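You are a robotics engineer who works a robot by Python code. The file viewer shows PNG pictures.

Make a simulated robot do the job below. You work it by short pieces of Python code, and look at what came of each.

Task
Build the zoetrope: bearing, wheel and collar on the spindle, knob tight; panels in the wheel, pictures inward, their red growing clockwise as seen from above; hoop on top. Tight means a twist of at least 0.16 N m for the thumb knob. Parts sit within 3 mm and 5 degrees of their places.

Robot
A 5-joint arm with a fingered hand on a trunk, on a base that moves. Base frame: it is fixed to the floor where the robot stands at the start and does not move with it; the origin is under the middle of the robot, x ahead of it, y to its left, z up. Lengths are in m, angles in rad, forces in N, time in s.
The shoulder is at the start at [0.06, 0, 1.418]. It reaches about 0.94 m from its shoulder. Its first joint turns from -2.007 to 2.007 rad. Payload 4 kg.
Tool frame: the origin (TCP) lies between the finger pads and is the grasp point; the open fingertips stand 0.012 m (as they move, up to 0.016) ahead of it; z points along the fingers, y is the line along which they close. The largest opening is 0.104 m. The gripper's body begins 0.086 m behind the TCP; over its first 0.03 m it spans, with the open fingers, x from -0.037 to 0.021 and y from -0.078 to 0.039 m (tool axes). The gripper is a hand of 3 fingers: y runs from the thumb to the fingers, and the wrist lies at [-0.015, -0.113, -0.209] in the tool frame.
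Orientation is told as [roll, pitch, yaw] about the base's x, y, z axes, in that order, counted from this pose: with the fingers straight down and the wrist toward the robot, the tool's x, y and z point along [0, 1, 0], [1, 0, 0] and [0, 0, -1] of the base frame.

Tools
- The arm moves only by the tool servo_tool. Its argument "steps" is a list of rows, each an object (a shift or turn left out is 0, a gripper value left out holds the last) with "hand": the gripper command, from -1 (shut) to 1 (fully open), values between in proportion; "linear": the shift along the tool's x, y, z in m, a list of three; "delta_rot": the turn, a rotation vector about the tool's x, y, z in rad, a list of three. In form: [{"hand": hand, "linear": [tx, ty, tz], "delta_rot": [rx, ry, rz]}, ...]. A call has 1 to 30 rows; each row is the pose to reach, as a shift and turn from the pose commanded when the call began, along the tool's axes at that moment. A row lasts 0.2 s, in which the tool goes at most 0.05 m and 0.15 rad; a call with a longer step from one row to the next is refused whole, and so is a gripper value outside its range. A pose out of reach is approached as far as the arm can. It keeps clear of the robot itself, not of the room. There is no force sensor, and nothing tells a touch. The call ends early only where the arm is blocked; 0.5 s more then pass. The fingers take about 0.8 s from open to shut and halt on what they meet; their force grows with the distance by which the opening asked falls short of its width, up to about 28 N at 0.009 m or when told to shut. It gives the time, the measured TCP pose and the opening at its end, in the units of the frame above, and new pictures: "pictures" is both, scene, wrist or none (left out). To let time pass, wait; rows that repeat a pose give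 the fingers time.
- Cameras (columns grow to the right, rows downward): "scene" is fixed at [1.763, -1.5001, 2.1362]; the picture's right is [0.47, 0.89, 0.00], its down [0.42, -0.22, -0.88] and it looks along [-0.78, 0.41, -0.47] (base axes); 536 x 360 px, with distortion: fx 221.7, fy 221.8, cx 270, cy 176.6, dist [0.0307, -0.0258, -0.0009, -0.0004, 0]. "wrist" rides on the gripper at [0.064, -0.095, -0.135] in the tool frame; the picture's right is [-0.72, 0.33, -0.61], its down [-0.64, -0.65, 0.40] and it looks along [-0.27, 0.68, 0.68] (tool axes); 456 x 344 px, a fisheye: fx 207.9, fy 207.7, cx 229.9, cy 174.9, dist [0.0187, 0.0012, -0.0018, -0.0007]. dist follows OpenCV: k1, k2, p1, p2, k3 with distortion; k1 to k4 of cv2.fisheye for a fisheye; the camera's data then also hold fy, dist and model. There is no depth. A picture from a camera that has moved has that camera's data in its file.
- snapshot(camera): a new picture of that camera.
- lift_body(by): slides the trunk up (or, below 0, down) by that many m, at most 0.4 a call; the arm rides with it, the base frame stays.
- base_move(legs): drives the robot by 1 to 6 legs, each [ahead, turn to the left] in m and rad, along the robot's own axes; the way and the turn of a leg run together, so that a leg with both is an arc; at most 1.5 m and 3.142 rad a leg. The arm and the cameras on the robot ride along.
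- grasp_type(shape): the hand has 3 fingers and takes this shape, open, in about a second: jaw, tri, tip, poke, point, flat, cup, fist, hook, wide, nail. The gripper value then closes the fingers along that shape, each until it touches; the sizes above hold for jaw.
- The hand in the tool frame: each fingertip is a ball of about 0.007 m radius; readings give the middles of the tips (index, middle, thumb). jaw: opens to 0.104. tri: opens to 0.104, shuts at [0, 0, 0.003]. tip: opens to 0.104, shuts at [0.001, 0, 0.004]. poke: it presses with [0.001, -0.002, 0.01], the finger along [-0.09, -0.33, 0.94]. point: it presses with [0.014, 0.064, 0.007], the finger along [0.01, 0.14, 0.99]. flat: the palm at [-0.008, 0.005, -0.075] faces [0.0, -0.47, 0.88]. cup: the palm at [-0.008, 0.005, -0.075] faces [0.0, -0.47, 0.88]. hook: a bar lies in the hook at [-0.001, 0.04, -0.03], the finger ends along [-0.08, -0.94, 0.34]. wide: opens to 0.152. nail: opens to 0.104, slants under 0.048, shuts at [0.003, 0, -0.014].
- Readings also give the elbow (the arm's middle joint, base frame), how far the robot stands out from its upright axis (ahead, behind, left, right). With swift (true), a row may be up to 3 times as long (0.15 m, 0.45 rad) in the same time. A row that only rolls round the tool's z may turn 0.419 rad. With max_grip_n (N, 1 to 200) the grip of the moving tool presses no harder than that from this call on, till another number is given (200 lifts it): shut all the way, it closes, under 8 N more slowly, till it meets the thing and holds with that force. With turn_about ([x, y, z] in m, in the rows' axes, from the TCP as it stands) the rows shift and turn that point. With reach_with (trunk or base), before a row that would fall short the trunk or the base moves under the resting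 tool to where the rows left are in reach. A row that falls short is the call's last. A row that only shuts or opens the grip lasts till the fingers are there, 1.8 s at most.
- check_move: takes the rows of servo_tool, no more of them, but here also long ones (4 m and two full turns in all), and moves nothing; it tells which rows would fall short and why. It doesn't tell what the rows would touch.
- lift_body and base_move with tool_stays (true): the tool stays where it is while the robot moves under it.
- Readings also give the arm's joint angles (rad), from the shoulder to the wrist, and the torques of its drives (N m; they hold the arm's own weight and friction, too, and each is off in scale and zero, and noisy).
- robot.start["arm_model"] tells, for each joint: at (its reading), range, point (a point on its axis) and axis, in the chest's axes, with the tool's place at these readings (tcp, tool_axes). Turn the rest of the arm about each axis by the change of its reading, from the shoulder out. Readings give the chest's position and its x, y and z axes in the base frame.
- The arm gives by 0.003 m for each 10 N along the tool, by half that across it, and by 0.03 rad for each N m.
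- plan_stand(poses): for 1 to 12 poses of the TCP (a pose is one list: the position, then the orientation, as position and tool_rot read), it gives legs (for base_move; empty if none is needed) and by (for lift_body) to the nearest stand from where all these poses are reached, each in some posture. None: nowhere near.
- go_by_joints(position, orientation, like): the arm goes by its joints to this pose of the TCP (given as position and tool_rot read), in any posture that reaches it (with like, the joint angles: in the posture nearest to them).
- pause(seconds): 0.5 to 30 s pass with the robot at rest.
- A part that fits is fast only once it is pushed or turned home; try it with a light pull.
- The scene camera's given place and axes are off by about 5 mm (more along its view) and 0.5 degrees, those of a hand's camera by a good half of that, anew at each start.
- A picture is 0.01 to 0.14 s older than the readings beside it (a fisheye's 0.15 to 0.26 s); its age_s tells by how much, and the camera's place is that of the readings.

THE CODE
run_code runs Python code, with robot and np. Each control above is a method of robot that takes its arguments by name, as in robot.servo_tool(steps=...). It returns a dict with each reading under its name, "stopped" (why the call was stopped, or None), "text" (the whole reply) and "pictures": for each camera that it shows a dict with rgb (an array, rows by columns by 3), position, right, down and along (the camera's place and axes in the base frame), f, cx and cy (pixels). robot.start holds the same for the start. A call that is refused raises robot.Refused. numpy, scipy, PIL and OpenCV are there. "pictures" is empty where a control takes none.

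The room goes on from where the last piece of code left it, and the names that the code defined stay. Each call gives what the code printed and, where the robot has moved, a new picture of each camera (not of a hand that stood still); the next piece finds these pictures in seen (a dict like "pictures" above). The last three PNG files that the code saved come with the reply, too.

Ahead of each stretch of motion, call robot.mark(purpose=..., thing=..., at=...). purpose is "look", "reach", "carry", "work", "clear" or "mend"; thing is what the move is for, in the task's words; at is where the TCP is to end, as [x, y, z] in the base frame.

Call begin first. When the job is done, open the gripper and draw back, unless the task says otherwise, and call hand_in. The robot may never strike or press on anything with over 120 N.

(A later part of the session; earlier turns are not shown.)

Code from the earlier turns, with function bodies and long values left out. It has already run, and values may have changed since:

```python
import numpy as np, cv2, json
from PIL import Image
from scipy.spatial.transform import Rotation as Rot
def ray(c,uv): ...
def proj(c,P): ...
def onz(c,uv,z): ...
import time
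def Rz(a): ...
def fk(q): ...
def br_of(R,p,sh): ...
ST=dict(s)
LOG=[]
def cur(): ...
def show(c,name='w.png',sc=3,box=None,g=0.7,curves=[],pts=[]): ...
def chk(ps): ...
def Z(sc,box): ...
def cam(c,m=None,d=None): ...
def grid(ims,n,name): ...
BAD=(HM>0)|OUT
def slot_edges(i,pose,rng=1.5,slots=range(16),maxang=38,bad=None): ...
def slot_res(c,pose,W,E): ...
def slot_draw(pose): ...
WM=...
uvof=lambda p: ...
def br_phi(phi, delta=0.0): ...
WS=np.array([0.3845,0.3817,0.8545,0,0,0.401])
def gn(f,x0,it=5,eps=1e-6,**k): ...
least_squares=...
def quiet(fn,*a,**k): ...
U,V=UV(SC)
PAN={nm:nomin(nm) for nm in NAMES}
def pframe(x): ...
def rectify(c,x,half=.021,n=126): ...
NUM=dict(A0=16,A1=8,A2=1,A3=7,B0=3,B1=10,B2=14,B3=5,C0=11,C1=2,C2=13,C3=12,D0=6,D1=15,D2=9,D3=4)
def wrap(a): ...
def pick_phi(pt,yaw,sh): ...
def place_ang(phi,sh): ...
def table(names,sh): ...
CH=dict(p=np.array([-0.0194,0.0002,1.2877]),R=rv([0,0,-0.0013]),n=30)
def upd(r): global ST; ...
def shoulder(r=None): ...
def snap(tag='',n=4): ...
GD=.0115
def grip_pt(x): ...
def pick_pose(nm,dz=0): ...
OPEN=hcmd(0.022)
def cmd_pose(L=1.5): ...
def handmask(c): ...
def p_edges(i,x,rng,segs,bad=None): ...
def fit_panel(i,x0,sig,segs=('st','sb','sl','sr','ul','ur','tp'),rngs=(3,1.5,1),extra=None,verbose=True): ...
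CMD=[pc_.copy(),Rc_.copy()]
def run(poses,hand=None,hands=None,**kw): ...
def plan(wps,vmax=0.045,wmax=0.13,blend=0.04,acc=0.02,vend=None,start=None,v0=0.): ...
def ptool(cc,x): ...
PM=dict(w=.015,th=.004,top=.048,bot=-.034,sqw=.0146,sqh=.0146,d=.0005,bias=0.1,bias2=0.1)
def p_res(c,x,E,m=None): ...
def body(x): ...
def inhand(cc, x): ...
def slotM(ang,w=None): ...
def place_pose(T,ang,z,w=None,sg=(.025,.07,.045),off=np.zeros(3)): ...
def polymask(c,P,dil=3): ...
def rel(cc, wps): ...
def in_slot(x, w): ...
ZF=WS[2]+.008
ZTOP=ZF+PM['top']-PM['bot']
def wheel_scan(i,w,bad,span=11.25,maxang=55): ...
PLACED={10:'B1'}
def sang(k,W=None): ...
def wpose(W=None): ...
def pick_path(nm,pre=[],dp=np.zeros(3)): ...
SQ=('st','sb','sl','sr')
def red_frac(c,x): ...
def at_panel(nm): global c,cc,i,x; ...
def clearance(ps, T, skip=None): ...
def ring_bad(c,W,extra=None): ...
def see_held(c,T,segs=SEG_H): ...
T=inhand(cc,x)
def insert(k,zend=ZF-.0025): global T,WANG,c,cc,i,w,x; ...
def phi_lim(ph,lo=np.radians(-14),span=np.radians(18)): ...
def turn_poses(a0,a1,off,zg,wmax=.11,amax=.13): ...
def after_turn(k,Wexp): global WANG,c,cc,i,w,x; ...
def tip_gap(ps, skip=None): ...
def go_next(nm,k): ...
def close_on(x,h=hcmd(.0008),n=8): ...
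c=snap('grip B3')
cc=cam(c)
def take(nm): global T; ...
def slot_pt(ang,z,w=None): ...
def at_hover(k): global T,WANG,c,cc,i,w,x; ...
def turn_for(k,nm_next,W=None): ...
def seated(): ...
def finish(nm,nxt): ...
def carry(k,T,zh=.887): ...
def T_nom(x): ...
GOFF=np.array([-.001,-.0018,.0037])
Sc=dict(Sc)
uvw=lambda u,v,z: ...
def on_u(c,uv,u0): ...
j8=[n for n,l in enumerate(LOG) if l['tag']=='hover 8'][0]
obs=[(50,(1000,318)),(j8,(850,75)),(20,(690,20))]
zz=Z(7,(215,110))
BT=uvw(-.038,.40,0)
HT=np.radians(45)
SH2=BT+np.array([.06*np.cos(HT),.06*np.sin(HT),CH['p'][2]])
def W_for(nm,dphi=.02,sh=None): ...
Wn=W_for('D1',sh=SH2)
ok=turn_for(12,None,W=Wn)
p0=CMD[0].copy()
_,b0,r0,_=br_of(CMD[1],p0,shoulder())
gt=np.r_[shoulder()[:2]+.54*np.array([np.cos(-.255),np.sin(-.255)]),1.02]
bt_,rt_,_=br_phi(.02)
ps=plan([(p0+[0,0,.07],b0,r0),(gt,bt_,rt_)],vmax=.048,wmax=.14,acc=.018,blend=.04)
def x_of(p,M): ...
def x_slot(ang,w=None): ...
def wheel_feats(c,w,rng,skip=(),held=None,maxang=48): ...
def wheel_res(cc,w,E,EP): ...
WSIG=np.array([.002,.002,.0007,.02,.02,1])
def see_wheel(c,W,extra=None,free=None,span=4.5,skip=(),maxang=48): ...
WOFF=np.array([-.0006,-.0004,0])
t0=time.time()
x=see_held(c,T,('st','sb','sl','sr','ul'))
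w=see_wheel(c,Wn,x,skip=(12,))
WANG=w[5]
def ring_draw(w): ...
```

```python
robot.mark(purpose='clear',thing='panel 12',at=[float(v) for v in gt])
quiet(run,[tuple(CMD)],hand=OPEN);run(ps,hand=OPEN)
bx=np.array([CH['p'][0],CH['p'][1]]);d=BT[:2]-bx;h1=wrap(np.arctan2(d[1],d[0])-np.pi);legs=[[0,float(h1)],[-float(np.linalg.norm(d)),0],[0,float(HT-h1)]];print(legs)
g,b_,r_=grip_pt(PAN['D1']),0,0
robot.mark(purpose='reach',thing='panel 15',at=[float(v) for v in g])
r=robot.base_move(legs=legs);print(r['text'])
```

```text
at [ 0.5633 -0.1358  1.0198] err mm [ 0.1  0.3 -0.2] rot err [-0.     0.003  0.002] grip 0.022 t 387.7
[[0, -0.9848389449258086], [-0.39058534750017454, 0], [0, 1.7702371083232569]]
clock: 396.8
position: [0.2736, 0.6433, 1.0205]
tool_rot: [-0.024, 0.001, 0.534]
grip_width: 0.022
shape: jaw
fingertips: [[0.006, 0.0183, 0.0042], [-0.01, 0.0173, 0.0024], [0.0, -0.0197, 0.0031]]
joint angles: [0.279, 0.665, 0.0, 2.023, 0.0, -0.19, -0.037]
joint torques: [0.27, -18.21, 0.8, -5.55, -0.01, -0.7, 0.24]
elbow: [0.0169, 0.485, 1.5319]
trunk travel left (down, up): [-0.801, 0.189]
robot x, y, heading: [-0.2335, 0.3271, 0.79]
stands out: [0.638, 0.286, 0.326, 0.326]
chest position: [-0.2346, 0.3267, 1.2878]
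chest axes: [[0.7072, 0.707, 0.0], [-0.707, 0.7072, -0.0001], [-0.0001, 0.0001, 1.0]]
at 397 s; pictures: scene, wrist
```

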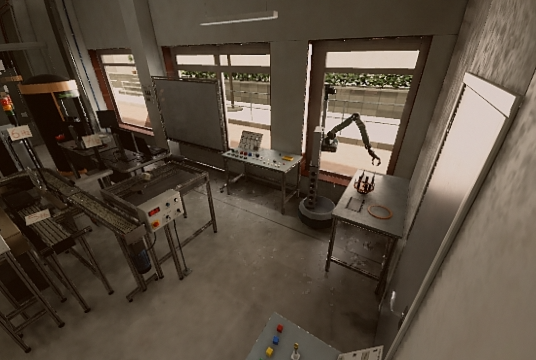

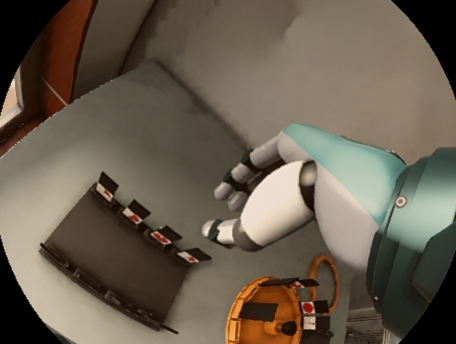

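```python
CHS=[]
def ch_add(r):
    if not all(k in r for k in('chest position','chest axes','joint angles','position')): return
    key=tuple(r['chest position'])
    if CHS and CHS[-1][0]==key: return
    ax=np.array(r['chest axes']);CHS.append((key,np.arctan2(ax[0,1]-ax[1,0],ax[0,0]+ax[1,1]),np.array(r['position']),fk(r['joint angles'])[0]))
    P=np.array([s_[0] for s_ in CHS]);Y=np.array([s_[1] for s_ in CHS]);Y=Y[0]+wrap(Y-Y[0])
    def f(y): return np.concatenate([((P-y[:3])/.001).ravel(),(Y-y[3])/.002]+[(s_[2]-y[:3]-Rz(y[3])@s_[3])/.001 for s_ in CHS])
    y=least_squares(f,np.r_[P.mean(0),Y.mean()],x_scale=.001).x;CH.update(p=y[:3],R=Rz(y[3]),n=len(CHS),yaw=y[3])
_upd0=upd
def upd(r):
    ch_add(r);return _upd0(r)
upd(r);print(CH,shoulder(),uvof(shoulder()))
CMD[:]=cmd_pose();print(CMD[0],br_of(CMD[1],CMD[0],shoulder()),cur()[0],br_of(cur()[1],cur()[0],shoulder()))
c=snap('over rack 2');cc=cam(c);i=c['i']
for nm in('D0','D1','D2','D3'):
    x_,E=fit_panel(i,PAN[nm],np.array([.003,.003,.0007,.02,.012,.012]),rngs=(4,2,1))
w=see_wheel(c,WANG)
show(cc,'w.png',3,curves=sum([body(PAN[n]) for n in PAN if n[0] in 'CD'],[])+ring_draw(w))
```

```text
{'p': array([-0.2346,  0.3267,  1.2882]), 'R': array([[ 0.7071, -0.7071,  0.    ],
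       [ 0.7071,  0.7071,  0.    ],
       [ 0.    ,  0.    ,  1.    ]]), 'n': 1, 'yaw': np.float64(0.7853398708580329)} [-0.1922  0.3691  1.2882] [0.0213 0.4156 1.2882]
[0.2738 0.6434 1.0198] (np.float64(0.5064555591266505), np.float64(0.0017032147326950797), -0.03569955138013373, np.float64(-0.0005670498667876332)) [0.2736 0.6433 1.0202] (np.float64(0.5068353400161035), np.float64(0.0016552564522380742), -0.03640277351041621, np.float64(-0.001291802405425209))
panel d [-0.4  0.3 -0.1] [ 0.004  0.006 -0.002] {'st': (9, np.float64(0.02)), 'sb': (9, np.float64(0.05)), 'sl': (8, np.float64(-0.08)), 'sr': (8, np.float64(-0.12)), 'ul': (12, np.float64(0.07)), 'ur': (12, np.float64(0.11)), 'tp': (9, np.float64(0.02))}
panel d [-0.6  0.1 -0.5] [ 0.023 -0.002  0.022] {'st': (9, np.float64(-0.12)), 'sb': (9, np.float64(-0.09)), 'sl': (8, np.float64(-0.24)), 'sr': (8, np.float64(-0.17)), 'ul': (12, np.float64(0.7)), 'ur': (12, np.float64(0.46)), 'tp': (9, np.float64(0.09))}
panel d [-0.6 -0.1 -0.1] [0.001 0.001 0.   ] {'st': (9, np.float64(0.03)), 'sb': (8, np.float64(0.04)), 'sl': (8, np.float64(-0.11)), 'sr': (8, np.float64(-0.16)), 'ul': (12, np.float64(0.13)), 'ur': (12, np.float64(0.18)), 'tp': (9, np.float64(0.02))}
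panel d [-0.4  0.1 -0.4] [0.003 0.006 0.001] {'st': (9, np.float64(0.13)), 'sb': (9, np.float64(0.06)), 'sl': (8, np.float64(-0.01)), 'sr': (8, np.float64(-0.02)), 'ul': (12, np.float64(0.15)), 'ur': (12, np.float64(0.18)), 'tp': (9, np.float64(0.01))}
wheel [ 0.385   0.382   0.8527 -0.0117 -0.0036] W 319.3 change 0.7 score 107 slot pts 29 panels [1, 16, 14] rms 0.17
at 397 s; pictures: scene, wrist, w.png
```

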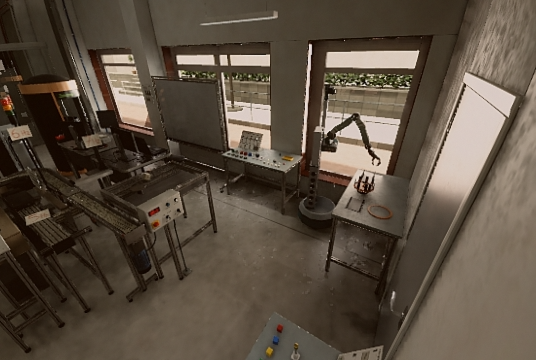

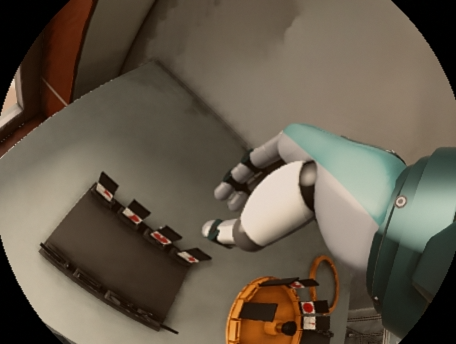

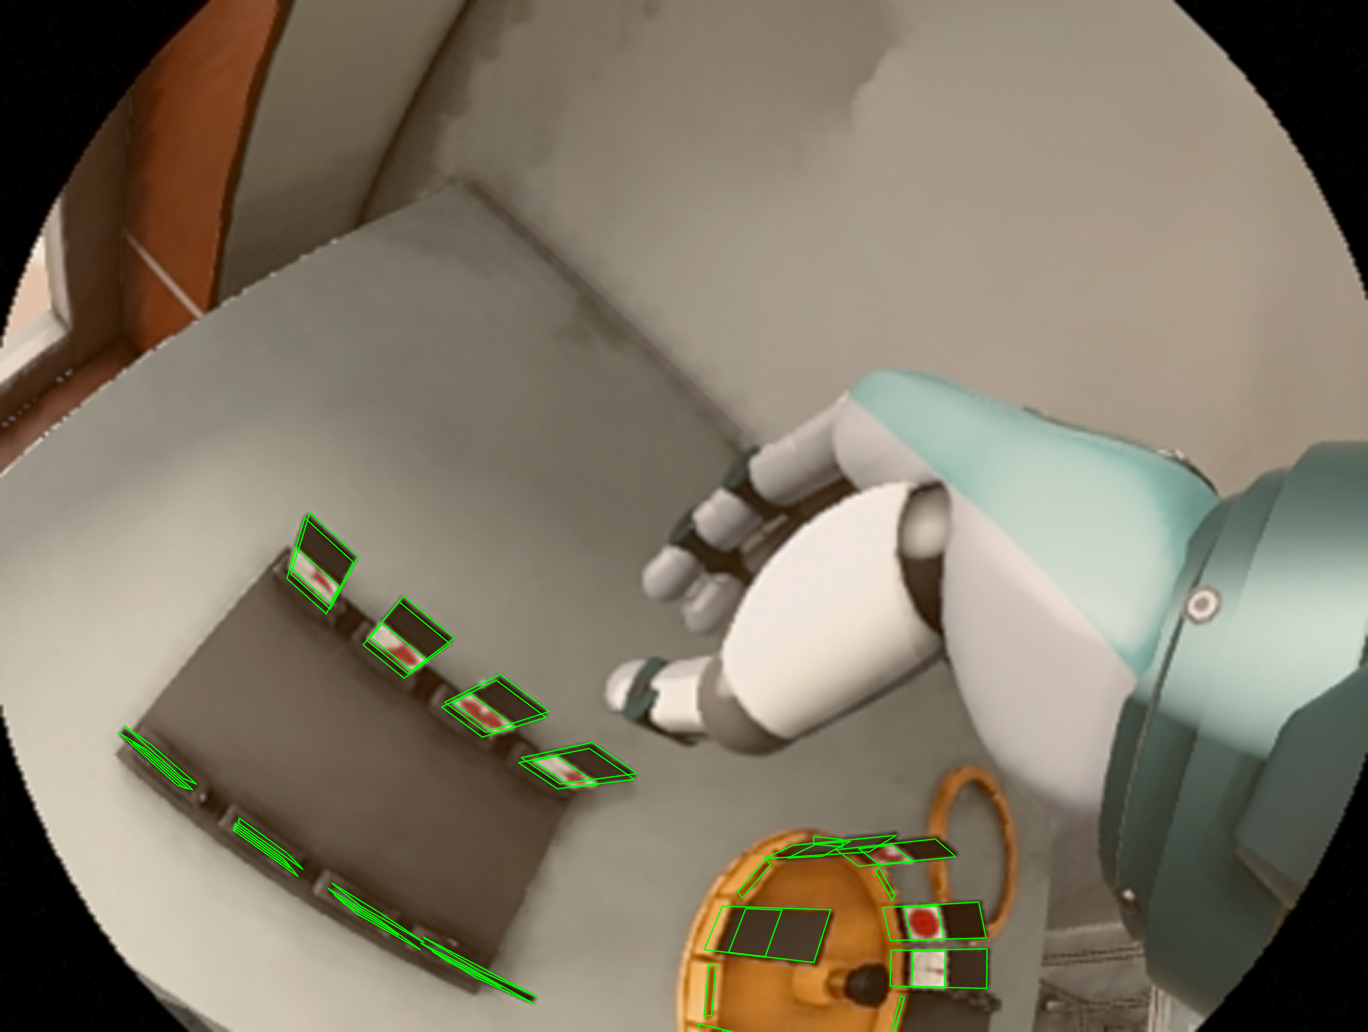

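```python
ims=[]
for nm in('C1','C2','C3'):
    L=[]
    for j in range(len(LOG)):
        cj=cam(LOG[j]);v=cj['position']-PAN[nm][:3];d_=np.linalg.norm(v);co=-v@U/d_;u=proj(cj,PAN[nm][:3])
        if co>.05 and 4<u[0]<452 and 4<u[1]<340 and np.hypot(u[0]-230,u[1]-175)<222: L.append((co/d_**2,j,round(d_,2),round(np.degrees(np.arccos(co)))))
    L.sort(reverse=True);sel=[]
    for l in L:
        if all(np.linalg.norm(LOG[l[1]]['position']-LOG[s_[1]]['position'])>.012 for s_ in sel): sel.append(l)
    print(nm,[s_[1:] for s_ in sel[:6]]);ims+=[cv2.resize(rectify(cam(LOG[s_[1]]),PAN[nm],half=.026),None,fx=2,fy=2,interpolation=cv2.INTER_CUBIC) for s_ in sel[:6]]
grid(ims,6,'w3.png')
DP=np.array([-.0005,.0001,0])
g,b_,r_=pick_pose('D1');g=g+DP
ps=plan([(g+[0,0,.04],b_,r_),(g,b_,r_)],vmax=.04,acc=.018,blend=.015,vend=.005);print(len(ps),tip_gap(ps),chk(ps))
run(ps,hand=OPEN);at_panel('D1')
```

```text
C1 [(58, np.float64(0.35), 73), (61, np.float64(0.32), 78), (40, np.float64(0.32), 80), (20, np.float64(0.32), 82), (13, np.float64(0.3), 83), (97, np.float64(0.27), 85)]
C2 [(20, np.float64(0.37), 83), (0, np.float64(0.66), 66), (25, np.float64(0.38), 83), (12, np.float64(0.37), 84), (24, np.float64(0.4), 84), (11, np.float64(0.39), 84)]
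C3 [(0, np.float64(0.71), 68), (25, np.float64(0.43), 84), (24, np.float64(0.44), 85), (11, np.float64(0.43), 85), (17, np.float64(0.45), 85), (21, np.float64(0.46), 85)]
6 7.6 True
at [0.2902 0.6432 0.8843] err mm [ 0.3 -0.3  0.4] rot err [ 0.    -0.001 -0.001] grip 0.022 t 398.3
panel d [-0.2 -0.6 -0. ] [-0.004  0.001  0.001] {'st': (4, np.float64(0.0)), 'sb': (9, np.float64(0.02)), 'sl': (8, np.float64(-0.01))}
in tool (array([-1.4, -1.9,  3.7]), array([-0.001,  0.031,  0.005])) red [11.1, 10.8] expected 15
at 398 s; pictures: scene, wrist, w3.png, w.png
```

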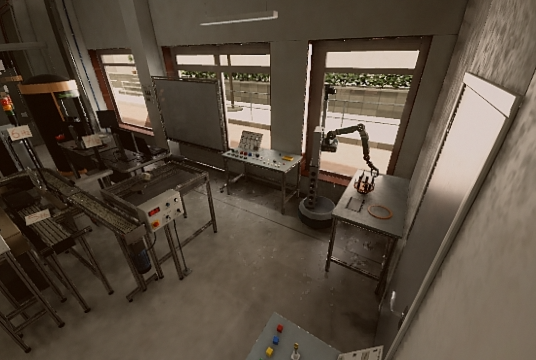

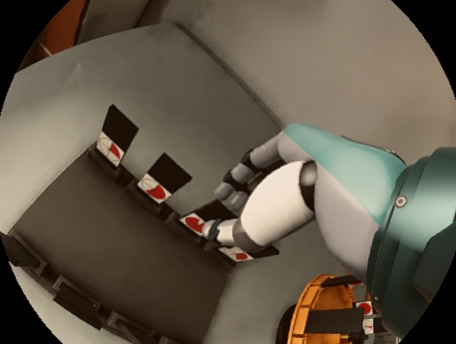

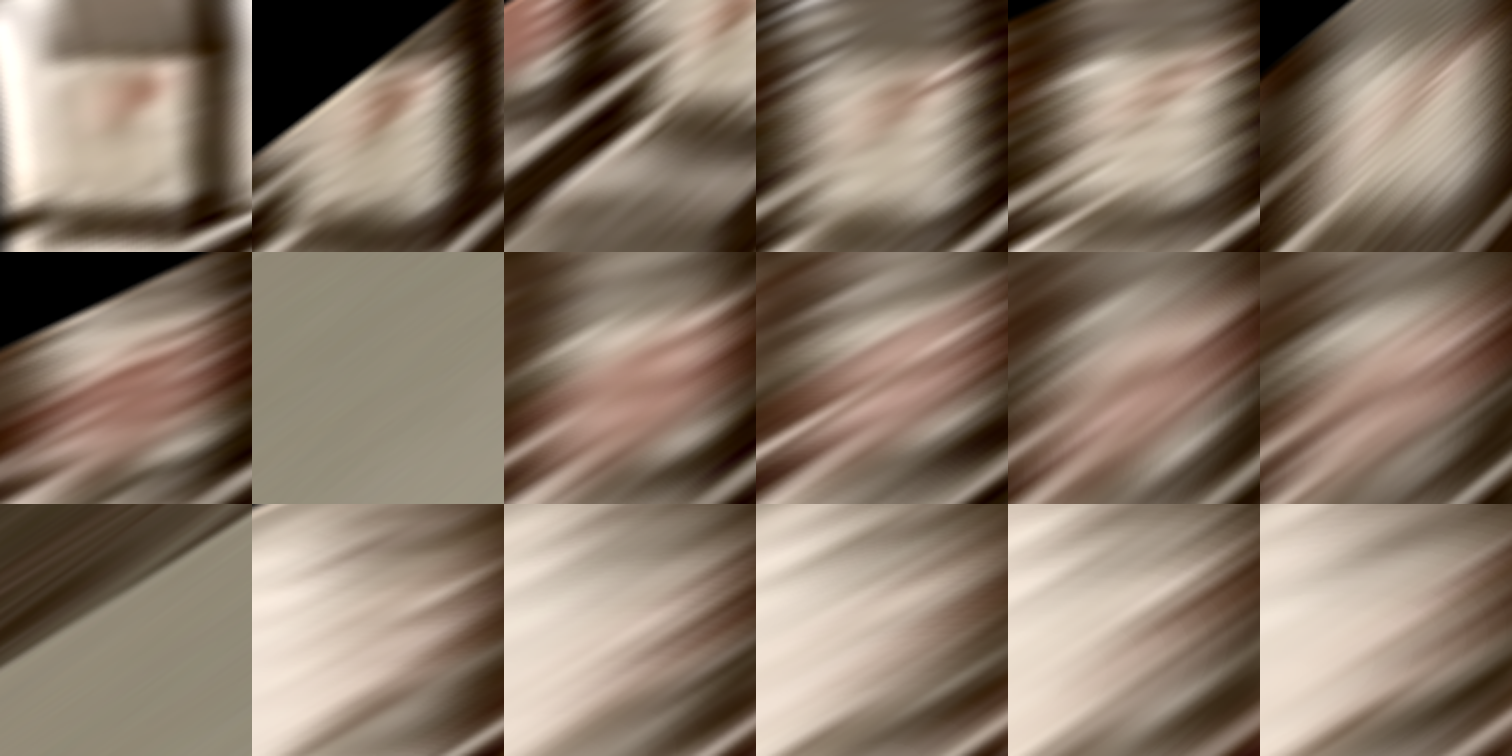

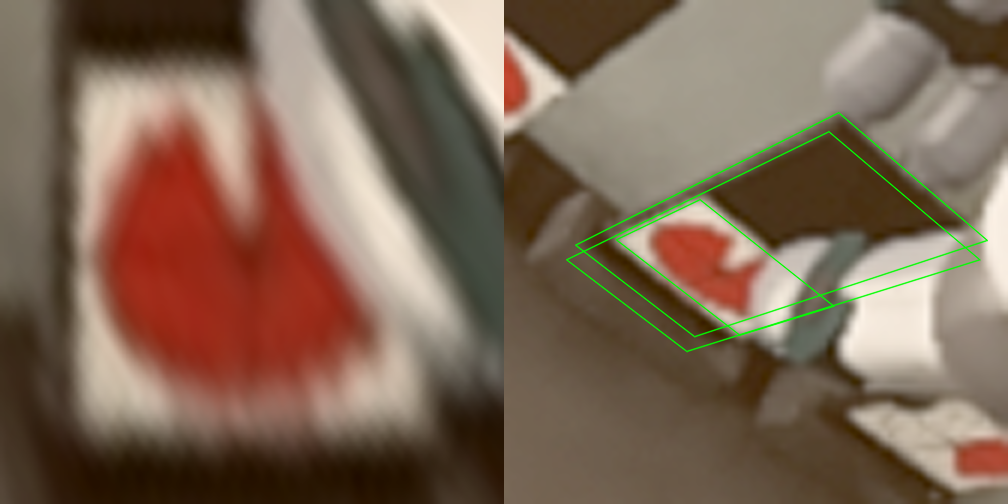

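```python
for nm in('D2','D3','D0'):
    x_,E=fit_panel(i,PAN[nm],np.array([.003,.003,.0007,.02,.012,.012]),segs=SQ,rngs=(4,2,1),verbose=False);print(nm,red_frac(cc,x_),NUM[nm])
WANG=w[5]
def carry(k,T,zh=.888):
    p0=CMD[0].copy();_,b0,r0,_=br_of(CMD[1],p0,shoulder());a=sang(k)
    g,b_,r_,e=place_pose(T,a,zh,off=.007*np.array([np.cos(a),np.sin(a),0]));print('slot',round(np.degrees(a),1),'misfit lean,side,yaw',np.round(np.degrees(e),1))
    zc=g[2]+(.972-zh)
    return g,plan([(np.r_[p0[:2],zc],b0,r0),(np.r_[g[:2],zc],b_,r_),(g,b_,r_)],vmax=.045,wmax=.14,acc=.014,blend=[.05,.028],vend=.005)
def at_hover(k):
    global c,cc,i,x,w,T,WANG
    c=snap('hover %d'%k);cc=cam(c);i=c['i'];x=see_held(c,T);T=inhand(cc,x);w=see_wheel(c,WANG,x,span=3);WANG=w[5]
    print('over slot',in_slot(x,w),'red',red_frac(cc,x),'for',k)
    show(cc,'w.png',2,curves=body(x)+ring_draw(w));show(cc,'w2.png',7,(120,165,260,270),g=.55,curves=body(x)[:1]+[slot_draw(w)[(-(k-1))%16]])
def insert(k,zend=ZF-.0025):
    global c,cc,i,x,w,WANG,T
    g,b_,r_,e=place_pose(T,sang(k),.8835,w);print('shift',np.round((g-cc['p'])*1e3,1),'misfit',np.round(np.degrees(e),1))
    ps=plan(rel(cc,[(g,b_,r_),(g+[0,0,zend-.8835],b_,r_)]),vmax=.008,wmax=.06,acc=.006,blend=.003,vend=.004)
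    run(ps);c=snap('in %d'%k);cc=cam(c);i=c['i'];c['tq']=ST['joint torques']
    x=see_held(c,T,('st','sb','sl','sr','ul'));T=inhand(cc,x);w=see_wheel(c,WANG,x,span=3,skip=(k,));WANG=w[5]
    print('in slot',in_slot(x,w),ST['joint torques'],ST['fingertips'])
    show(cc,'w2.png',7,(120,165,260,270),g=.55)
def after_turn(k,Wexp):
    global c,cc,i,x,w,WANG
    c=snap('turned %d'%k);cc=cam(c);i=c['i']
    w=see_wheel(c,Wexp,skip=(k,));WANG=w[5]
    x,E=fit_panel(i,x_slot(sang(k),w),np.array([.003,.003,.002,.04,.06,.08]),segs=('st','sb','sl','sr','ul'),rngs=(3,2,1),verbose=False)
    print('in slot',in_slot(x,w),'in tool',ptool(cc,x),ST['fingertips'])
    show(cc,'w.png',3,curves=ring_draw(w))
close_on(x);assert ST['grip_width']<.004
take('D1')
```

```text
D2 [8.8, 8.7] 9
D3 [3.8, 3.7] 4
D0 [6.0, 5.9] 6
at [0.2897 0.6428 0.8843] err mm [-0.1 -0.6  0.4] rot err [-0.    -0.    -0.001] grip 0.0018 t 399.6
[[0.0056, 0.0063, 0.0038], [-0.0109, 0.0067, 0.0044], [-0.0005, -0.0081, 0.0033]]
slot 4.3 misfit lean,side,yaw [0.  0.6 0.2]
rows 16 gap 6.7
at [0.49   0.389  0.9623] err mm [-0.2 -0.8 -0.3] rot err [-0.001  0.003 -0.   ] grip 0.0016 t 403.2
held (array([-1.7, -1.1,  3.6]), array([0.075, 0.027, 0.021])) score 37.3 {'st': (6, -0.02), 'sb': (9, -0.05), 'sl': (8, -0.05), 'sr': (8, -0.14), 'lr': (5, 0.05), 'bt': (8, 0.03)}
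wheel [0.3833 0.3807 0.8528 0.0127 0.0167] W 319.8 change 0.5 score 122 slot pts 91 panels [3, 1, 14] rms 0.34
over slot (array([-3.3,  5.9, 37. ]), array([-0.025, -0.029, -0.043])) red [14.6, 14.4] for 15
[[0.0056, 0.0063, 0.0038], [-0.0109, 0.0067, 0.0044], [-0.0001, -0.0073, 0.0025]]
at 403 s; pictures: scene, wrist, w.png, w2.png
```

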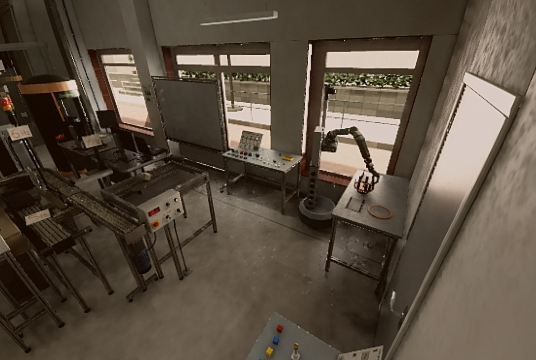

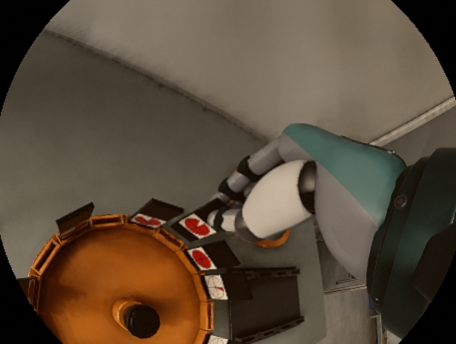

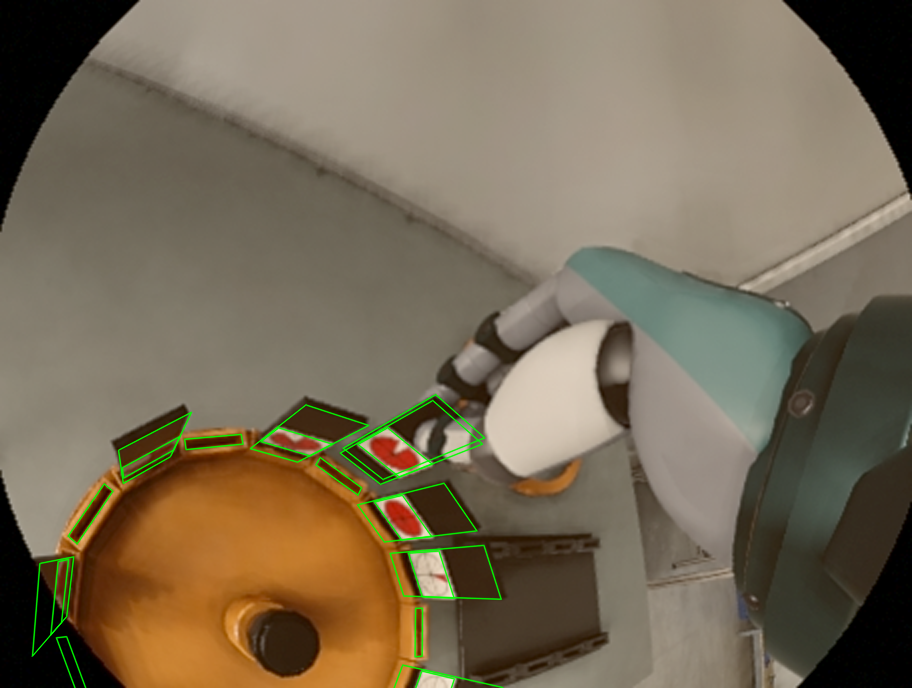

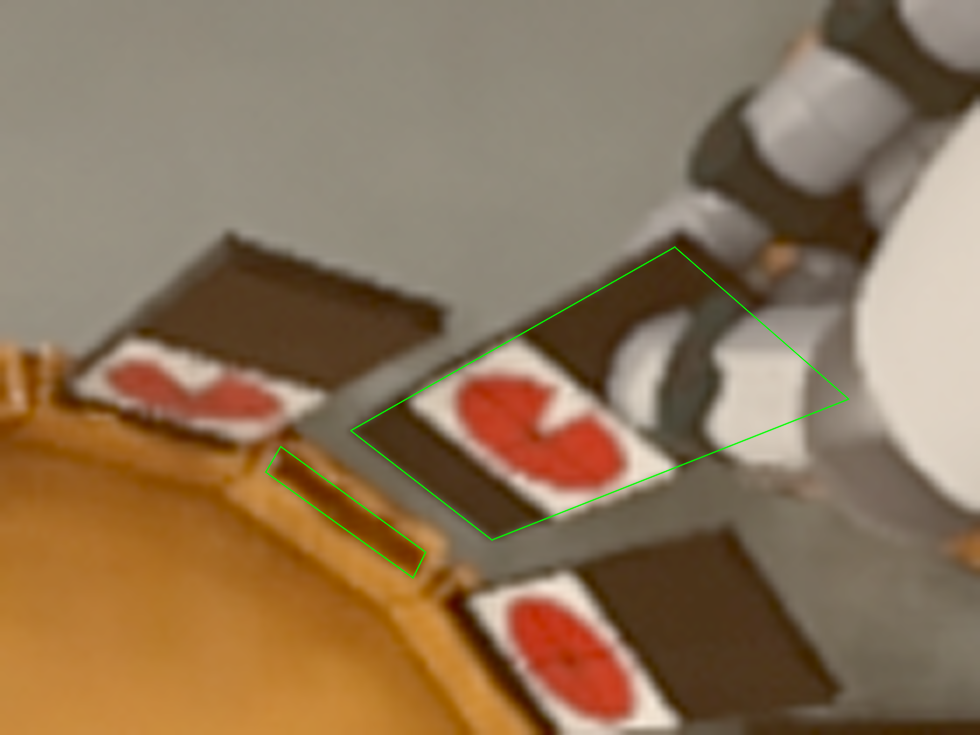

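```python
insert(15);print(seated())
```

```text
shift [-8.6  4.4 -4.6] misfit [-0.  -2.7 -0.8]
at [0.4823 0.394  0.934 ] err mm [ 0.6 -0.   1.3] rot err [ 0.001  0.001 -0.001] grip 0.0016 t 404.7
held (array([-1.7, -0.9,  3.7]), array([0.069, 0.02 , 0.028])) score 30.7 {'st': (5, -0.02), 'sb': (9, 0.02), 'sl': (8, -0.08), 'sr': (8, -0.04), 'ul': (6, 0.04)}
wheel [0.3847 0.3815 0.852  0.0095 0.0209] W 320.0 change 0.2 score 101 slot pts 70 panels [3, 1, 14] rms 0.4
in slot (array([-0.6,  0.4,  9.5]), array([ 0.012, -0.05 , -0.026])) [0.55, -22.22, -0.16, -5.78, -0.04, -0.51, 0.24] [[0.0056, 0.0063, 0.0038], [-0.0109, 0.0067, 0.0044], [-0.0001, -0.0073, 0.0025]]
True
at 405 s; pictures: scene, wrist, w2.png
```

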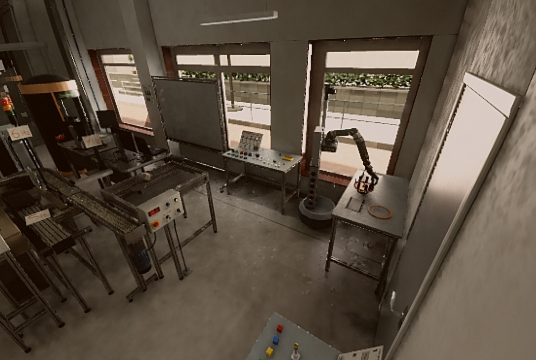

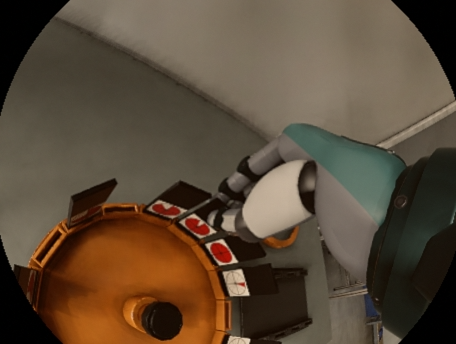

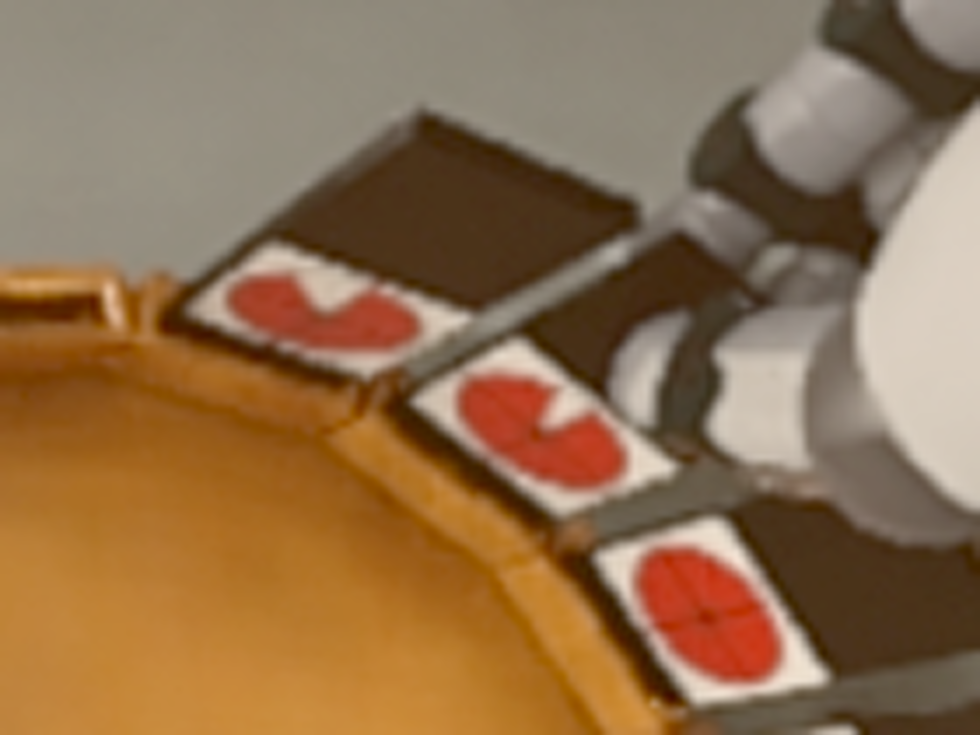

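```python
PLACED[15]='D1';NUM['C2']=13;NUM['C3']=7
def t_onx(c,uv,x0=0):
    v=c['R'].T@ray(c,uv);o=c['R'].T@(c['position']-c['p']);t=(x0-o[0])/v[0];return o+v*t,t
zz=Z(7,(120,165))
for nm,p,rp in[('tip',(655,380),48),('joint',(690,380),62),('mid',(765,395),75),('joint2',(860,415),115),('bulk',(1060,320),200)]:
    q,t=t_onx(cc,zz(*p));print(nm,np.round(q*1e3,1),round(rp/7/208*t*1e3,1))
print(ST['fingertips'])
HQ=np.array([[.006,.0063,.0038],[-.011,.0067,.004],[0,-.009,.003],[.006,.016,-.014],[-.011,.016,-.014],[0,-.0135,-.006],[0,-.019,-.018],[0,-.026,-.032]]);HR=np.array([.007,.007,.007,.008,.008,.0085,.009,.0115])
def nb_gap(p,R,a,k):
    out=[]
    for s_ in(1,-1):
        o=x_slot(a+s_*np.pi/8);q=(p+HQ@R.T-o[:3])@pframe(o)-[0,.002,.007];d=np.linalg.norm(np.clip(abs(q)-[.0147,.002,.0412],0,None),axis=1)-HR;out.append((round(d.min()*1e3,1),int(d.argmin())))
    return out
Wn=W_for('C2');dW=wrap(Wn-WANG);a0=sang(15);a1=a0+dW-np.radians(2.7)
off=cc['R'].T@(grip_pt(x)-cc['p']);ps=turn_poses(a0,a1,off,ZTOP-GD-.0015);print(chk(ps),np.degrees(Wn)%360,nb_gap(*ps[-1],a1+.045,15),nb_gap(*CMD,a0,15),br_of(ps[-1][1],ps[-1][0],shoulder()))
for nm in ['C2','C0','D2','C3','D0','D3','C1']: W_=W_for(nm);print(nm,NUM[nm],np.round(np.degrees([W_%(2*np.pi),sang(NUM[nm],W_)]),1))
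```

```text
tip [-0.  -5.9  9.4] 6.0
joint [ 0.  -8.9  0. ] 7.4
mid [  0.  -17.  -18.7] 8.0
joint2 [ -0.  -25.3 -37.5] 10.8
bulk [  0.  -22.9 -61.6] 16.7
[[0.0056, 0.0063, 0.0038], [-0.0109, 0.0067, 0.0044], [-0.0001, -0.0073, 0.0025]]
turn [  5.  -50.8] rows 12 end yaw -43.8 d0 [-0.001  0.002 -0.001 -0.061 -0.002]
True 266.8649492189417 [(np.float64(15.3), 0), (np.float64(7.7), 6)] [(np.float64(8.8), 0), (np.float64(11.8), 1)] (np.float64(-0.1550940824005411), np.float64(-0.1782080270173959), 0.7988363653252027, np.float64(1.9910015329333863e-17))
C2 13 [266.9  -3.1]
C0 11 [238.4  13.4]
D2 9 [177.8  -2.2]
C3 7 [123.6 -11.4]
D0 6 [123.6  11.1]
D3 4 [58.7 -8.8]
C1 2 [27.7  5.2]
at 405 s; pictures: scene, wrist
```

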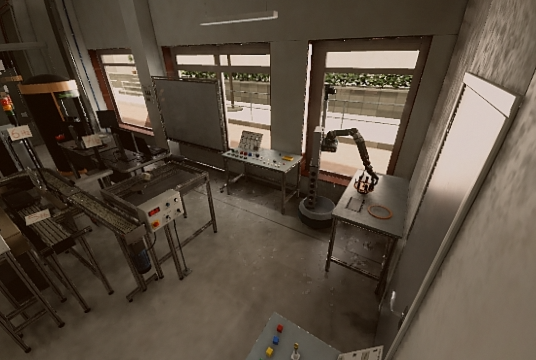

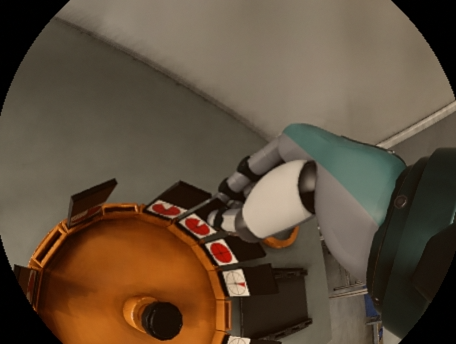

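```python
def tip_gap(ps,w0=.022):
    obst=[PAN[n] for n in PAN if n not in PLACED.values()]+[x_slot(sang(k)) for k in PLACED]
    Q=HQ+np.sign(HQ[:,1:2])*np.array([0,w0/2-.001,0]);Q=np.vstack([Q,[0,-.036,-.06]]);rad=np.r_[HR,.02];best=1
    P=[CMD]+ps
    for (pa,Ra),(pb,Rb) in zip(P,P[1:]):
        for t in(0,.25,.5,.75):
            W_=(1-t)*(pa+Q@Ra.T)+t*(pb+Q@Rb.T)
            for o in obst:
                q=(W_-o[:3])@pframe(o)-[0,.002,.007];best=min(best,(np.linalg.norm(np.clip(abs(q)-[.0147,.002,.0412],0,None),axis=1)-rad).min())
    return round(best*1e3,1)
def go_next(nm,k):
    p0=CMD[0].copy();_,b0,r0,_=br_of(CMD[1],p0,shoulder());g,b_,r_=pick_pose(nm);g=g+DP
    ps=plan([(p0+[0,0,.058],b0,r0),(np.r_[g[:2],.98],b_,r_),(g+[0,0,.022],b_,r_),(g,b_,r_)],vmax=.048,wmax=.14,acc=.018,blend=[.025,.05,.005],vend=.005)
    gap=tip_gap(ps);print('rows',len(ps),'gap',gap);assert chk(ps) and gap>3
    robot.mark(purpose='clear',thing='panel %d'%k,at=[float(v) for v in p0+[0,0,.03]])
    quiet(run,[tuple(CMD)],hand=OPEN)
    robot.mark(purpose='reach',thing='panel %d'%NUM[nm],at=[float(v) for v in g])
    run(ps,hand=OPEN);at_panel(nm)
ok=turn_for(15,'C2');print(ok);Image.open('w.png').resize((912,688)).save('w3.png')
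if ok: go_next('C2',15)
```

```text
turn [  5.  -50.8] rows 12 end yaw -43.8 d0 [-0.001  0.002 -0.001 -0.061 -0.002]
at [0.4462 0.3046 0.9345] err mm [-0.2 -0.7  0.3] rot err [-0.002  0.001  0.001] grip 0.0005 t 407.3
wheel [ 0.3848  0.3821  0.8531  0.0407 -0.0083] W 267.1 change 0.3 score 133 slot pts 88 panels [10, 1, 14, 12] rms 0.47
in slot (array([0.8, 0.2, 8.6]), array([-0.005,  0.052, -0.009])) in tool (array([-1.2,  0.8,  4.2]), array([ 0.004, -0.465,  0.086])) [[0.0056, 0.0063, 0.0038], [-0.0109, 0.0067, 0.0044], [0.0005, -0.0091, 0.0027]]
True
rows 16 gap 7.5
at [0.1575 0.6306 0.8834] err mm [-0.7 -0.  -0.6] rot err [-0.002 -0.001  0.002] grip 0.0213 t 412.2
panel d [-1.  -1.3 -0. ] [-0.005 -0.    -0.001] {'st': (3, np.float64(0.01)), 'sb': (8, np.float64(0.01)), 'sl': (8, np.float64(-0.01))}
in tool (array([-2.3, -2.4,  3.3]), array([-0.001, -0.049,  0.009])) red [6.7, 6.6] expected 13
at 412 s; pictures: scene, wrist, w3.png, w.png
```

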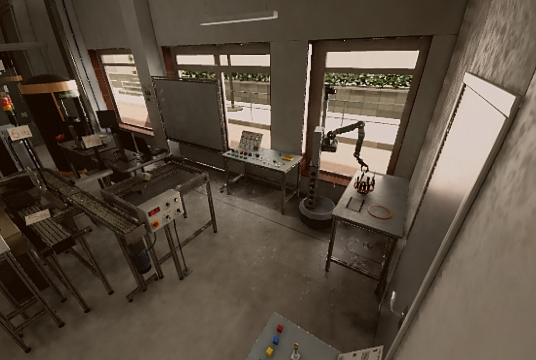

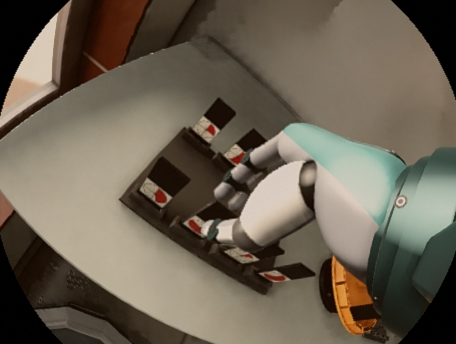

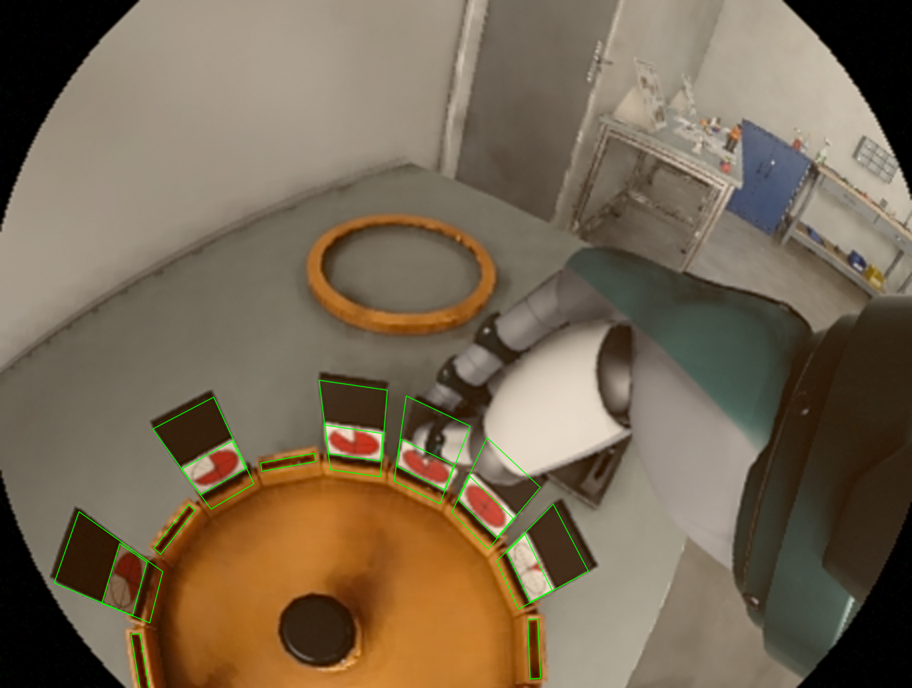

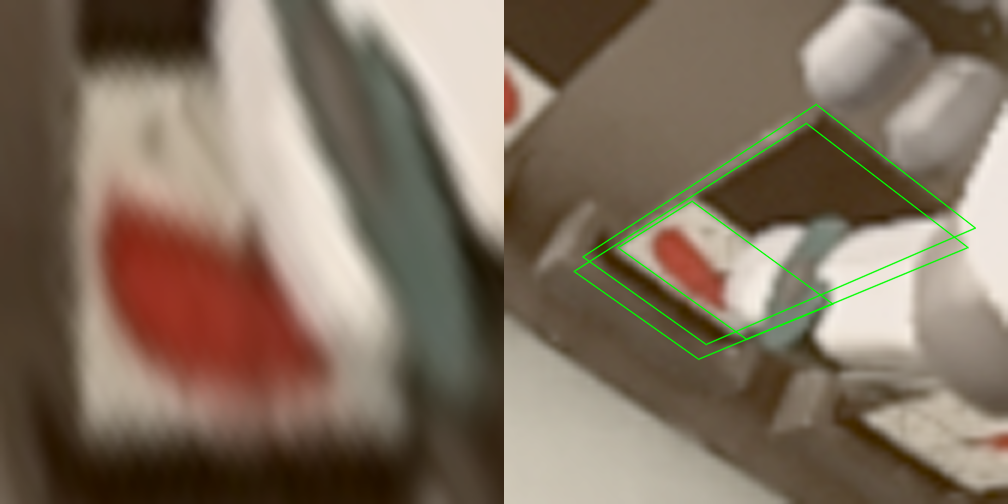

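```python
ims=[]
for nm in('C3','C1','C0'):
    x_,E=fit_panel(i,PAN[nm],np.array([.003,.003,.0007,.02,.012,.012]),segs=SQ,rngs=(4,2,1));print(nm,red_frac(cc,x_),NUM[nm]);ims.append(cv2.resize(rectify(cc,x_),None,fx=2.5,fy=2.5,interpolation=cv2.INTER_CUBIC))
grid(ims,3,'w3.png')
def T_nom(x):
    x=x.copy();x[4]-=.055;x[5]+=.02;x[3]+=.01;R=CMD[1];p=grip_pt(x)-R@GOFF;return inhand({'p':p,'R':R},x)
close_on(x);assert ST['grip_width']<.004
take('C2')
```

```text
panel d [-0.5 -1.7  0.2] [ 0.     0.006 -0.002] {'st': (9, np.float64(0.03)), 'sb': (9, np.float64(0.04)), 'sl': (8, np.float64(-0.08)), 'sr': (8, np.float64(-0.08))}
C3 [6.8, 6.8] 7
panel d [-0.8 -0.8 -0. ] [-0.008 -0.002  0.   ] {'st': (5, np.float64(0.0)), 'sr': (8, np.float64(0.02))}
C1 [2.1, 2.0] 2
panel d [-1.  -1.1  0. ] [-0.007 -0.003 -0.001] {'st': (9, np.float64(-0.02)), 'sb': (9, np.float64(-0.01)), 'sl': (8, np.float64(-0.03)), 'sr': (8, np.float64(-0.04))}
C0 [10.9, 10.7] 11
at [0.1586 0.629  0.8842] err mm [ 0.2 -0.3  0.2] rot err [-0.002 -0.002  0.003] grip 0.0 t 413.6
[[0.0058, 0.0043, 0.0036], [-0.0111, 0.0053, 0.0028], [0.0004, -0.0099, 0.004]]
slot -2.9 misfit lean,side,yaw [-0.  0.  0.]
rows 18 gap 6.7
at [0.4902 0.3755 0.9632] err mm [-0.2 -1.5  0.4] rot err [-0.     0.004 -0.001] grip 0.0029 t 417.7
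held (array([-1.6, -1.2,  3.3]), array([0.053, 0.015, 0.018])) score 36.4 {'st': (5, -0.03), 'sb': (9, -0.02), 'sl': (8, -0.06), 'sr': (7, -0.15), 'lr': (5, 0.06), 'bt': (8, 0.0)}
wheel [0.3845 0.3808 0.8534 0.0044 0.0167] W 266.7 change -0.4 score 135 slot pts 67 panels [1, 16, 12, 15] rms 0.3
over slot (array([ 2.9,  7.2, 37.3]), array([ 0.011,  0.045, -0.015])) red [12.7, 12.5] for 13
[[0.0057, 0.0062, 0.0037], [-0.0102, 0.0071, 0.0035], [0.0012, -0.0079, 0.0024]]
at 418 s; pictures: scene, wrist, w3.png, w.png, w2.png
```

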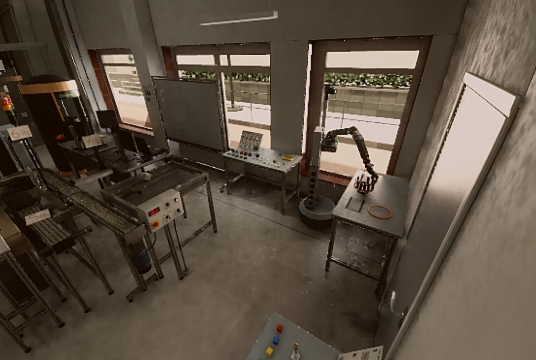

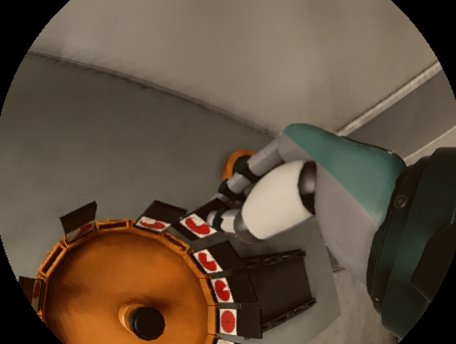

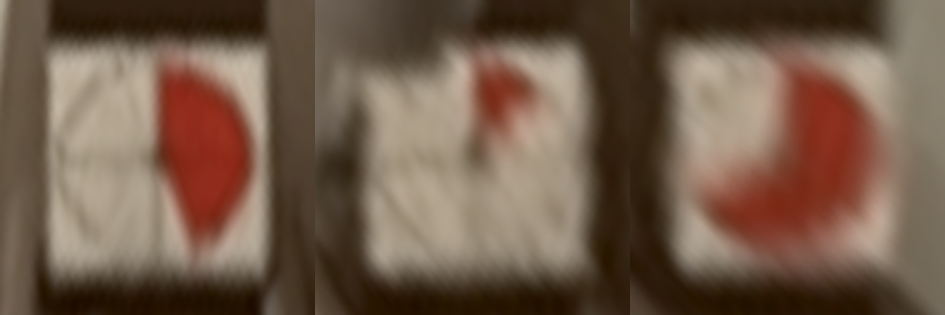

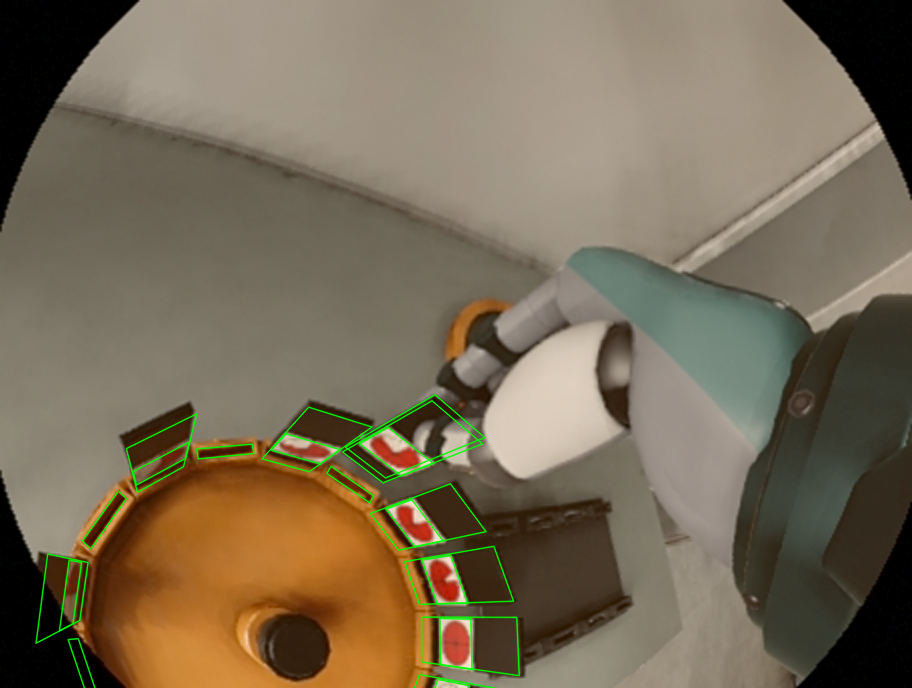

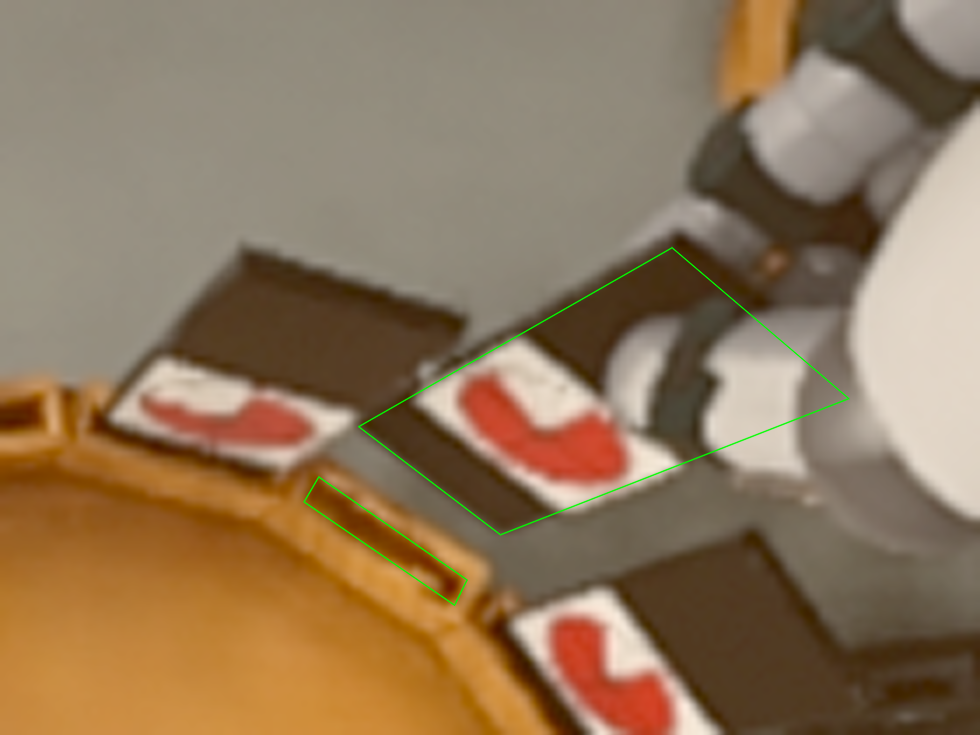

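```python
for nm in('C0','C1','C3'): PAN[nm]=PAN[nm]+[-.0002,-.0011,0,0,0,0]
finish('C2','C0')
```

```text
shift [-6.8 -1.  -5.5] misfit [-0.   1.4  0.4]
at [0.4834 0.3751 0.9329] err mm [-0.2 -0.9  1. ] rot err [-0.     0.004 -0.001] grip 0.003 t 419.4
held (array([-1.3, -0.9,  3.3]), array([ 0.062, -0.008,  0.045])) score 30.0 {'st': (5, -0.01), 'sb': (9, 0.02), 'sl': (8, -0.07), 'sr': (7, -0.06), 'ul': (6, 0.01)}
wheel [0.3835 0.381  0.8544 0.0144 0.0389] W 266.6 change -0.1 score 132 slot pts 48 panels [10, 1, 16, 12, 15] rms 0.36
in slot (array([-0.6,  0.7,  7.9]), array([ 0.015, -0.005, -0.017])) [0.5, -21.98, 0.13, -6.06, 0.0, -0.48, 0.16] [[0.0057, 0.0062, 0.0037], [-0.0096, 0.0065, 0.0029], [0.0012, -0.0079, 0.0024]]
turn [ -3.4 -34.1] rows 8 end yaw -31.9 d0 [ 0.001 -0.001 -0.002 -0.041 -0.033]
at [0.4658 0.3263 0.934 ] err mm [-0.2 -0.4  0.3] rot err [ 0.002 -0.001 -0.002] grip 0.0021 t 421.3
wheel [0.3846 0.3814 0.8536 0.0389 0.0052] W 239.5 change 0.9 score 144 slot pts 53 panels [10, 8, 1, 16, 12, 15] rms 0.41
in slot (array([0.8, 0.7, 8.5]), array([ 0.035,  0.064, -0.001])) in tool (array([-1.3, -1. ,  3.8]), array([-0.005, -0.274, -0.025])) [[0.0057, 0.0062, 0.0037], [-0.0113, 0.0069, 0.0031], [0.0006, -0.01, 0.0033]]
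rows 14 gap 8.1
at [0.2141 0.5322 0.8831] err mm [-0.3 -1.4 -0.7] rot err [-0.003 -0.001  0.001] grip 0.0227 t 425.5
panel d [-0.9  0.2 -0.1] [-0.     0.001 -0.003] {'st': (5, np.float64(0.01)), 'sb': (9, np.float64(0.03)), 'sl': (8, np.float64(-0.0))}
in tool (array([ 0.3, -1.6,  3. ]), array([-0.001,  0.129,  0.006])) red [10.8, 10.6] expected 11
at 426 s; pictures: scene, wrist, w2.png, w3.png, w.png
```

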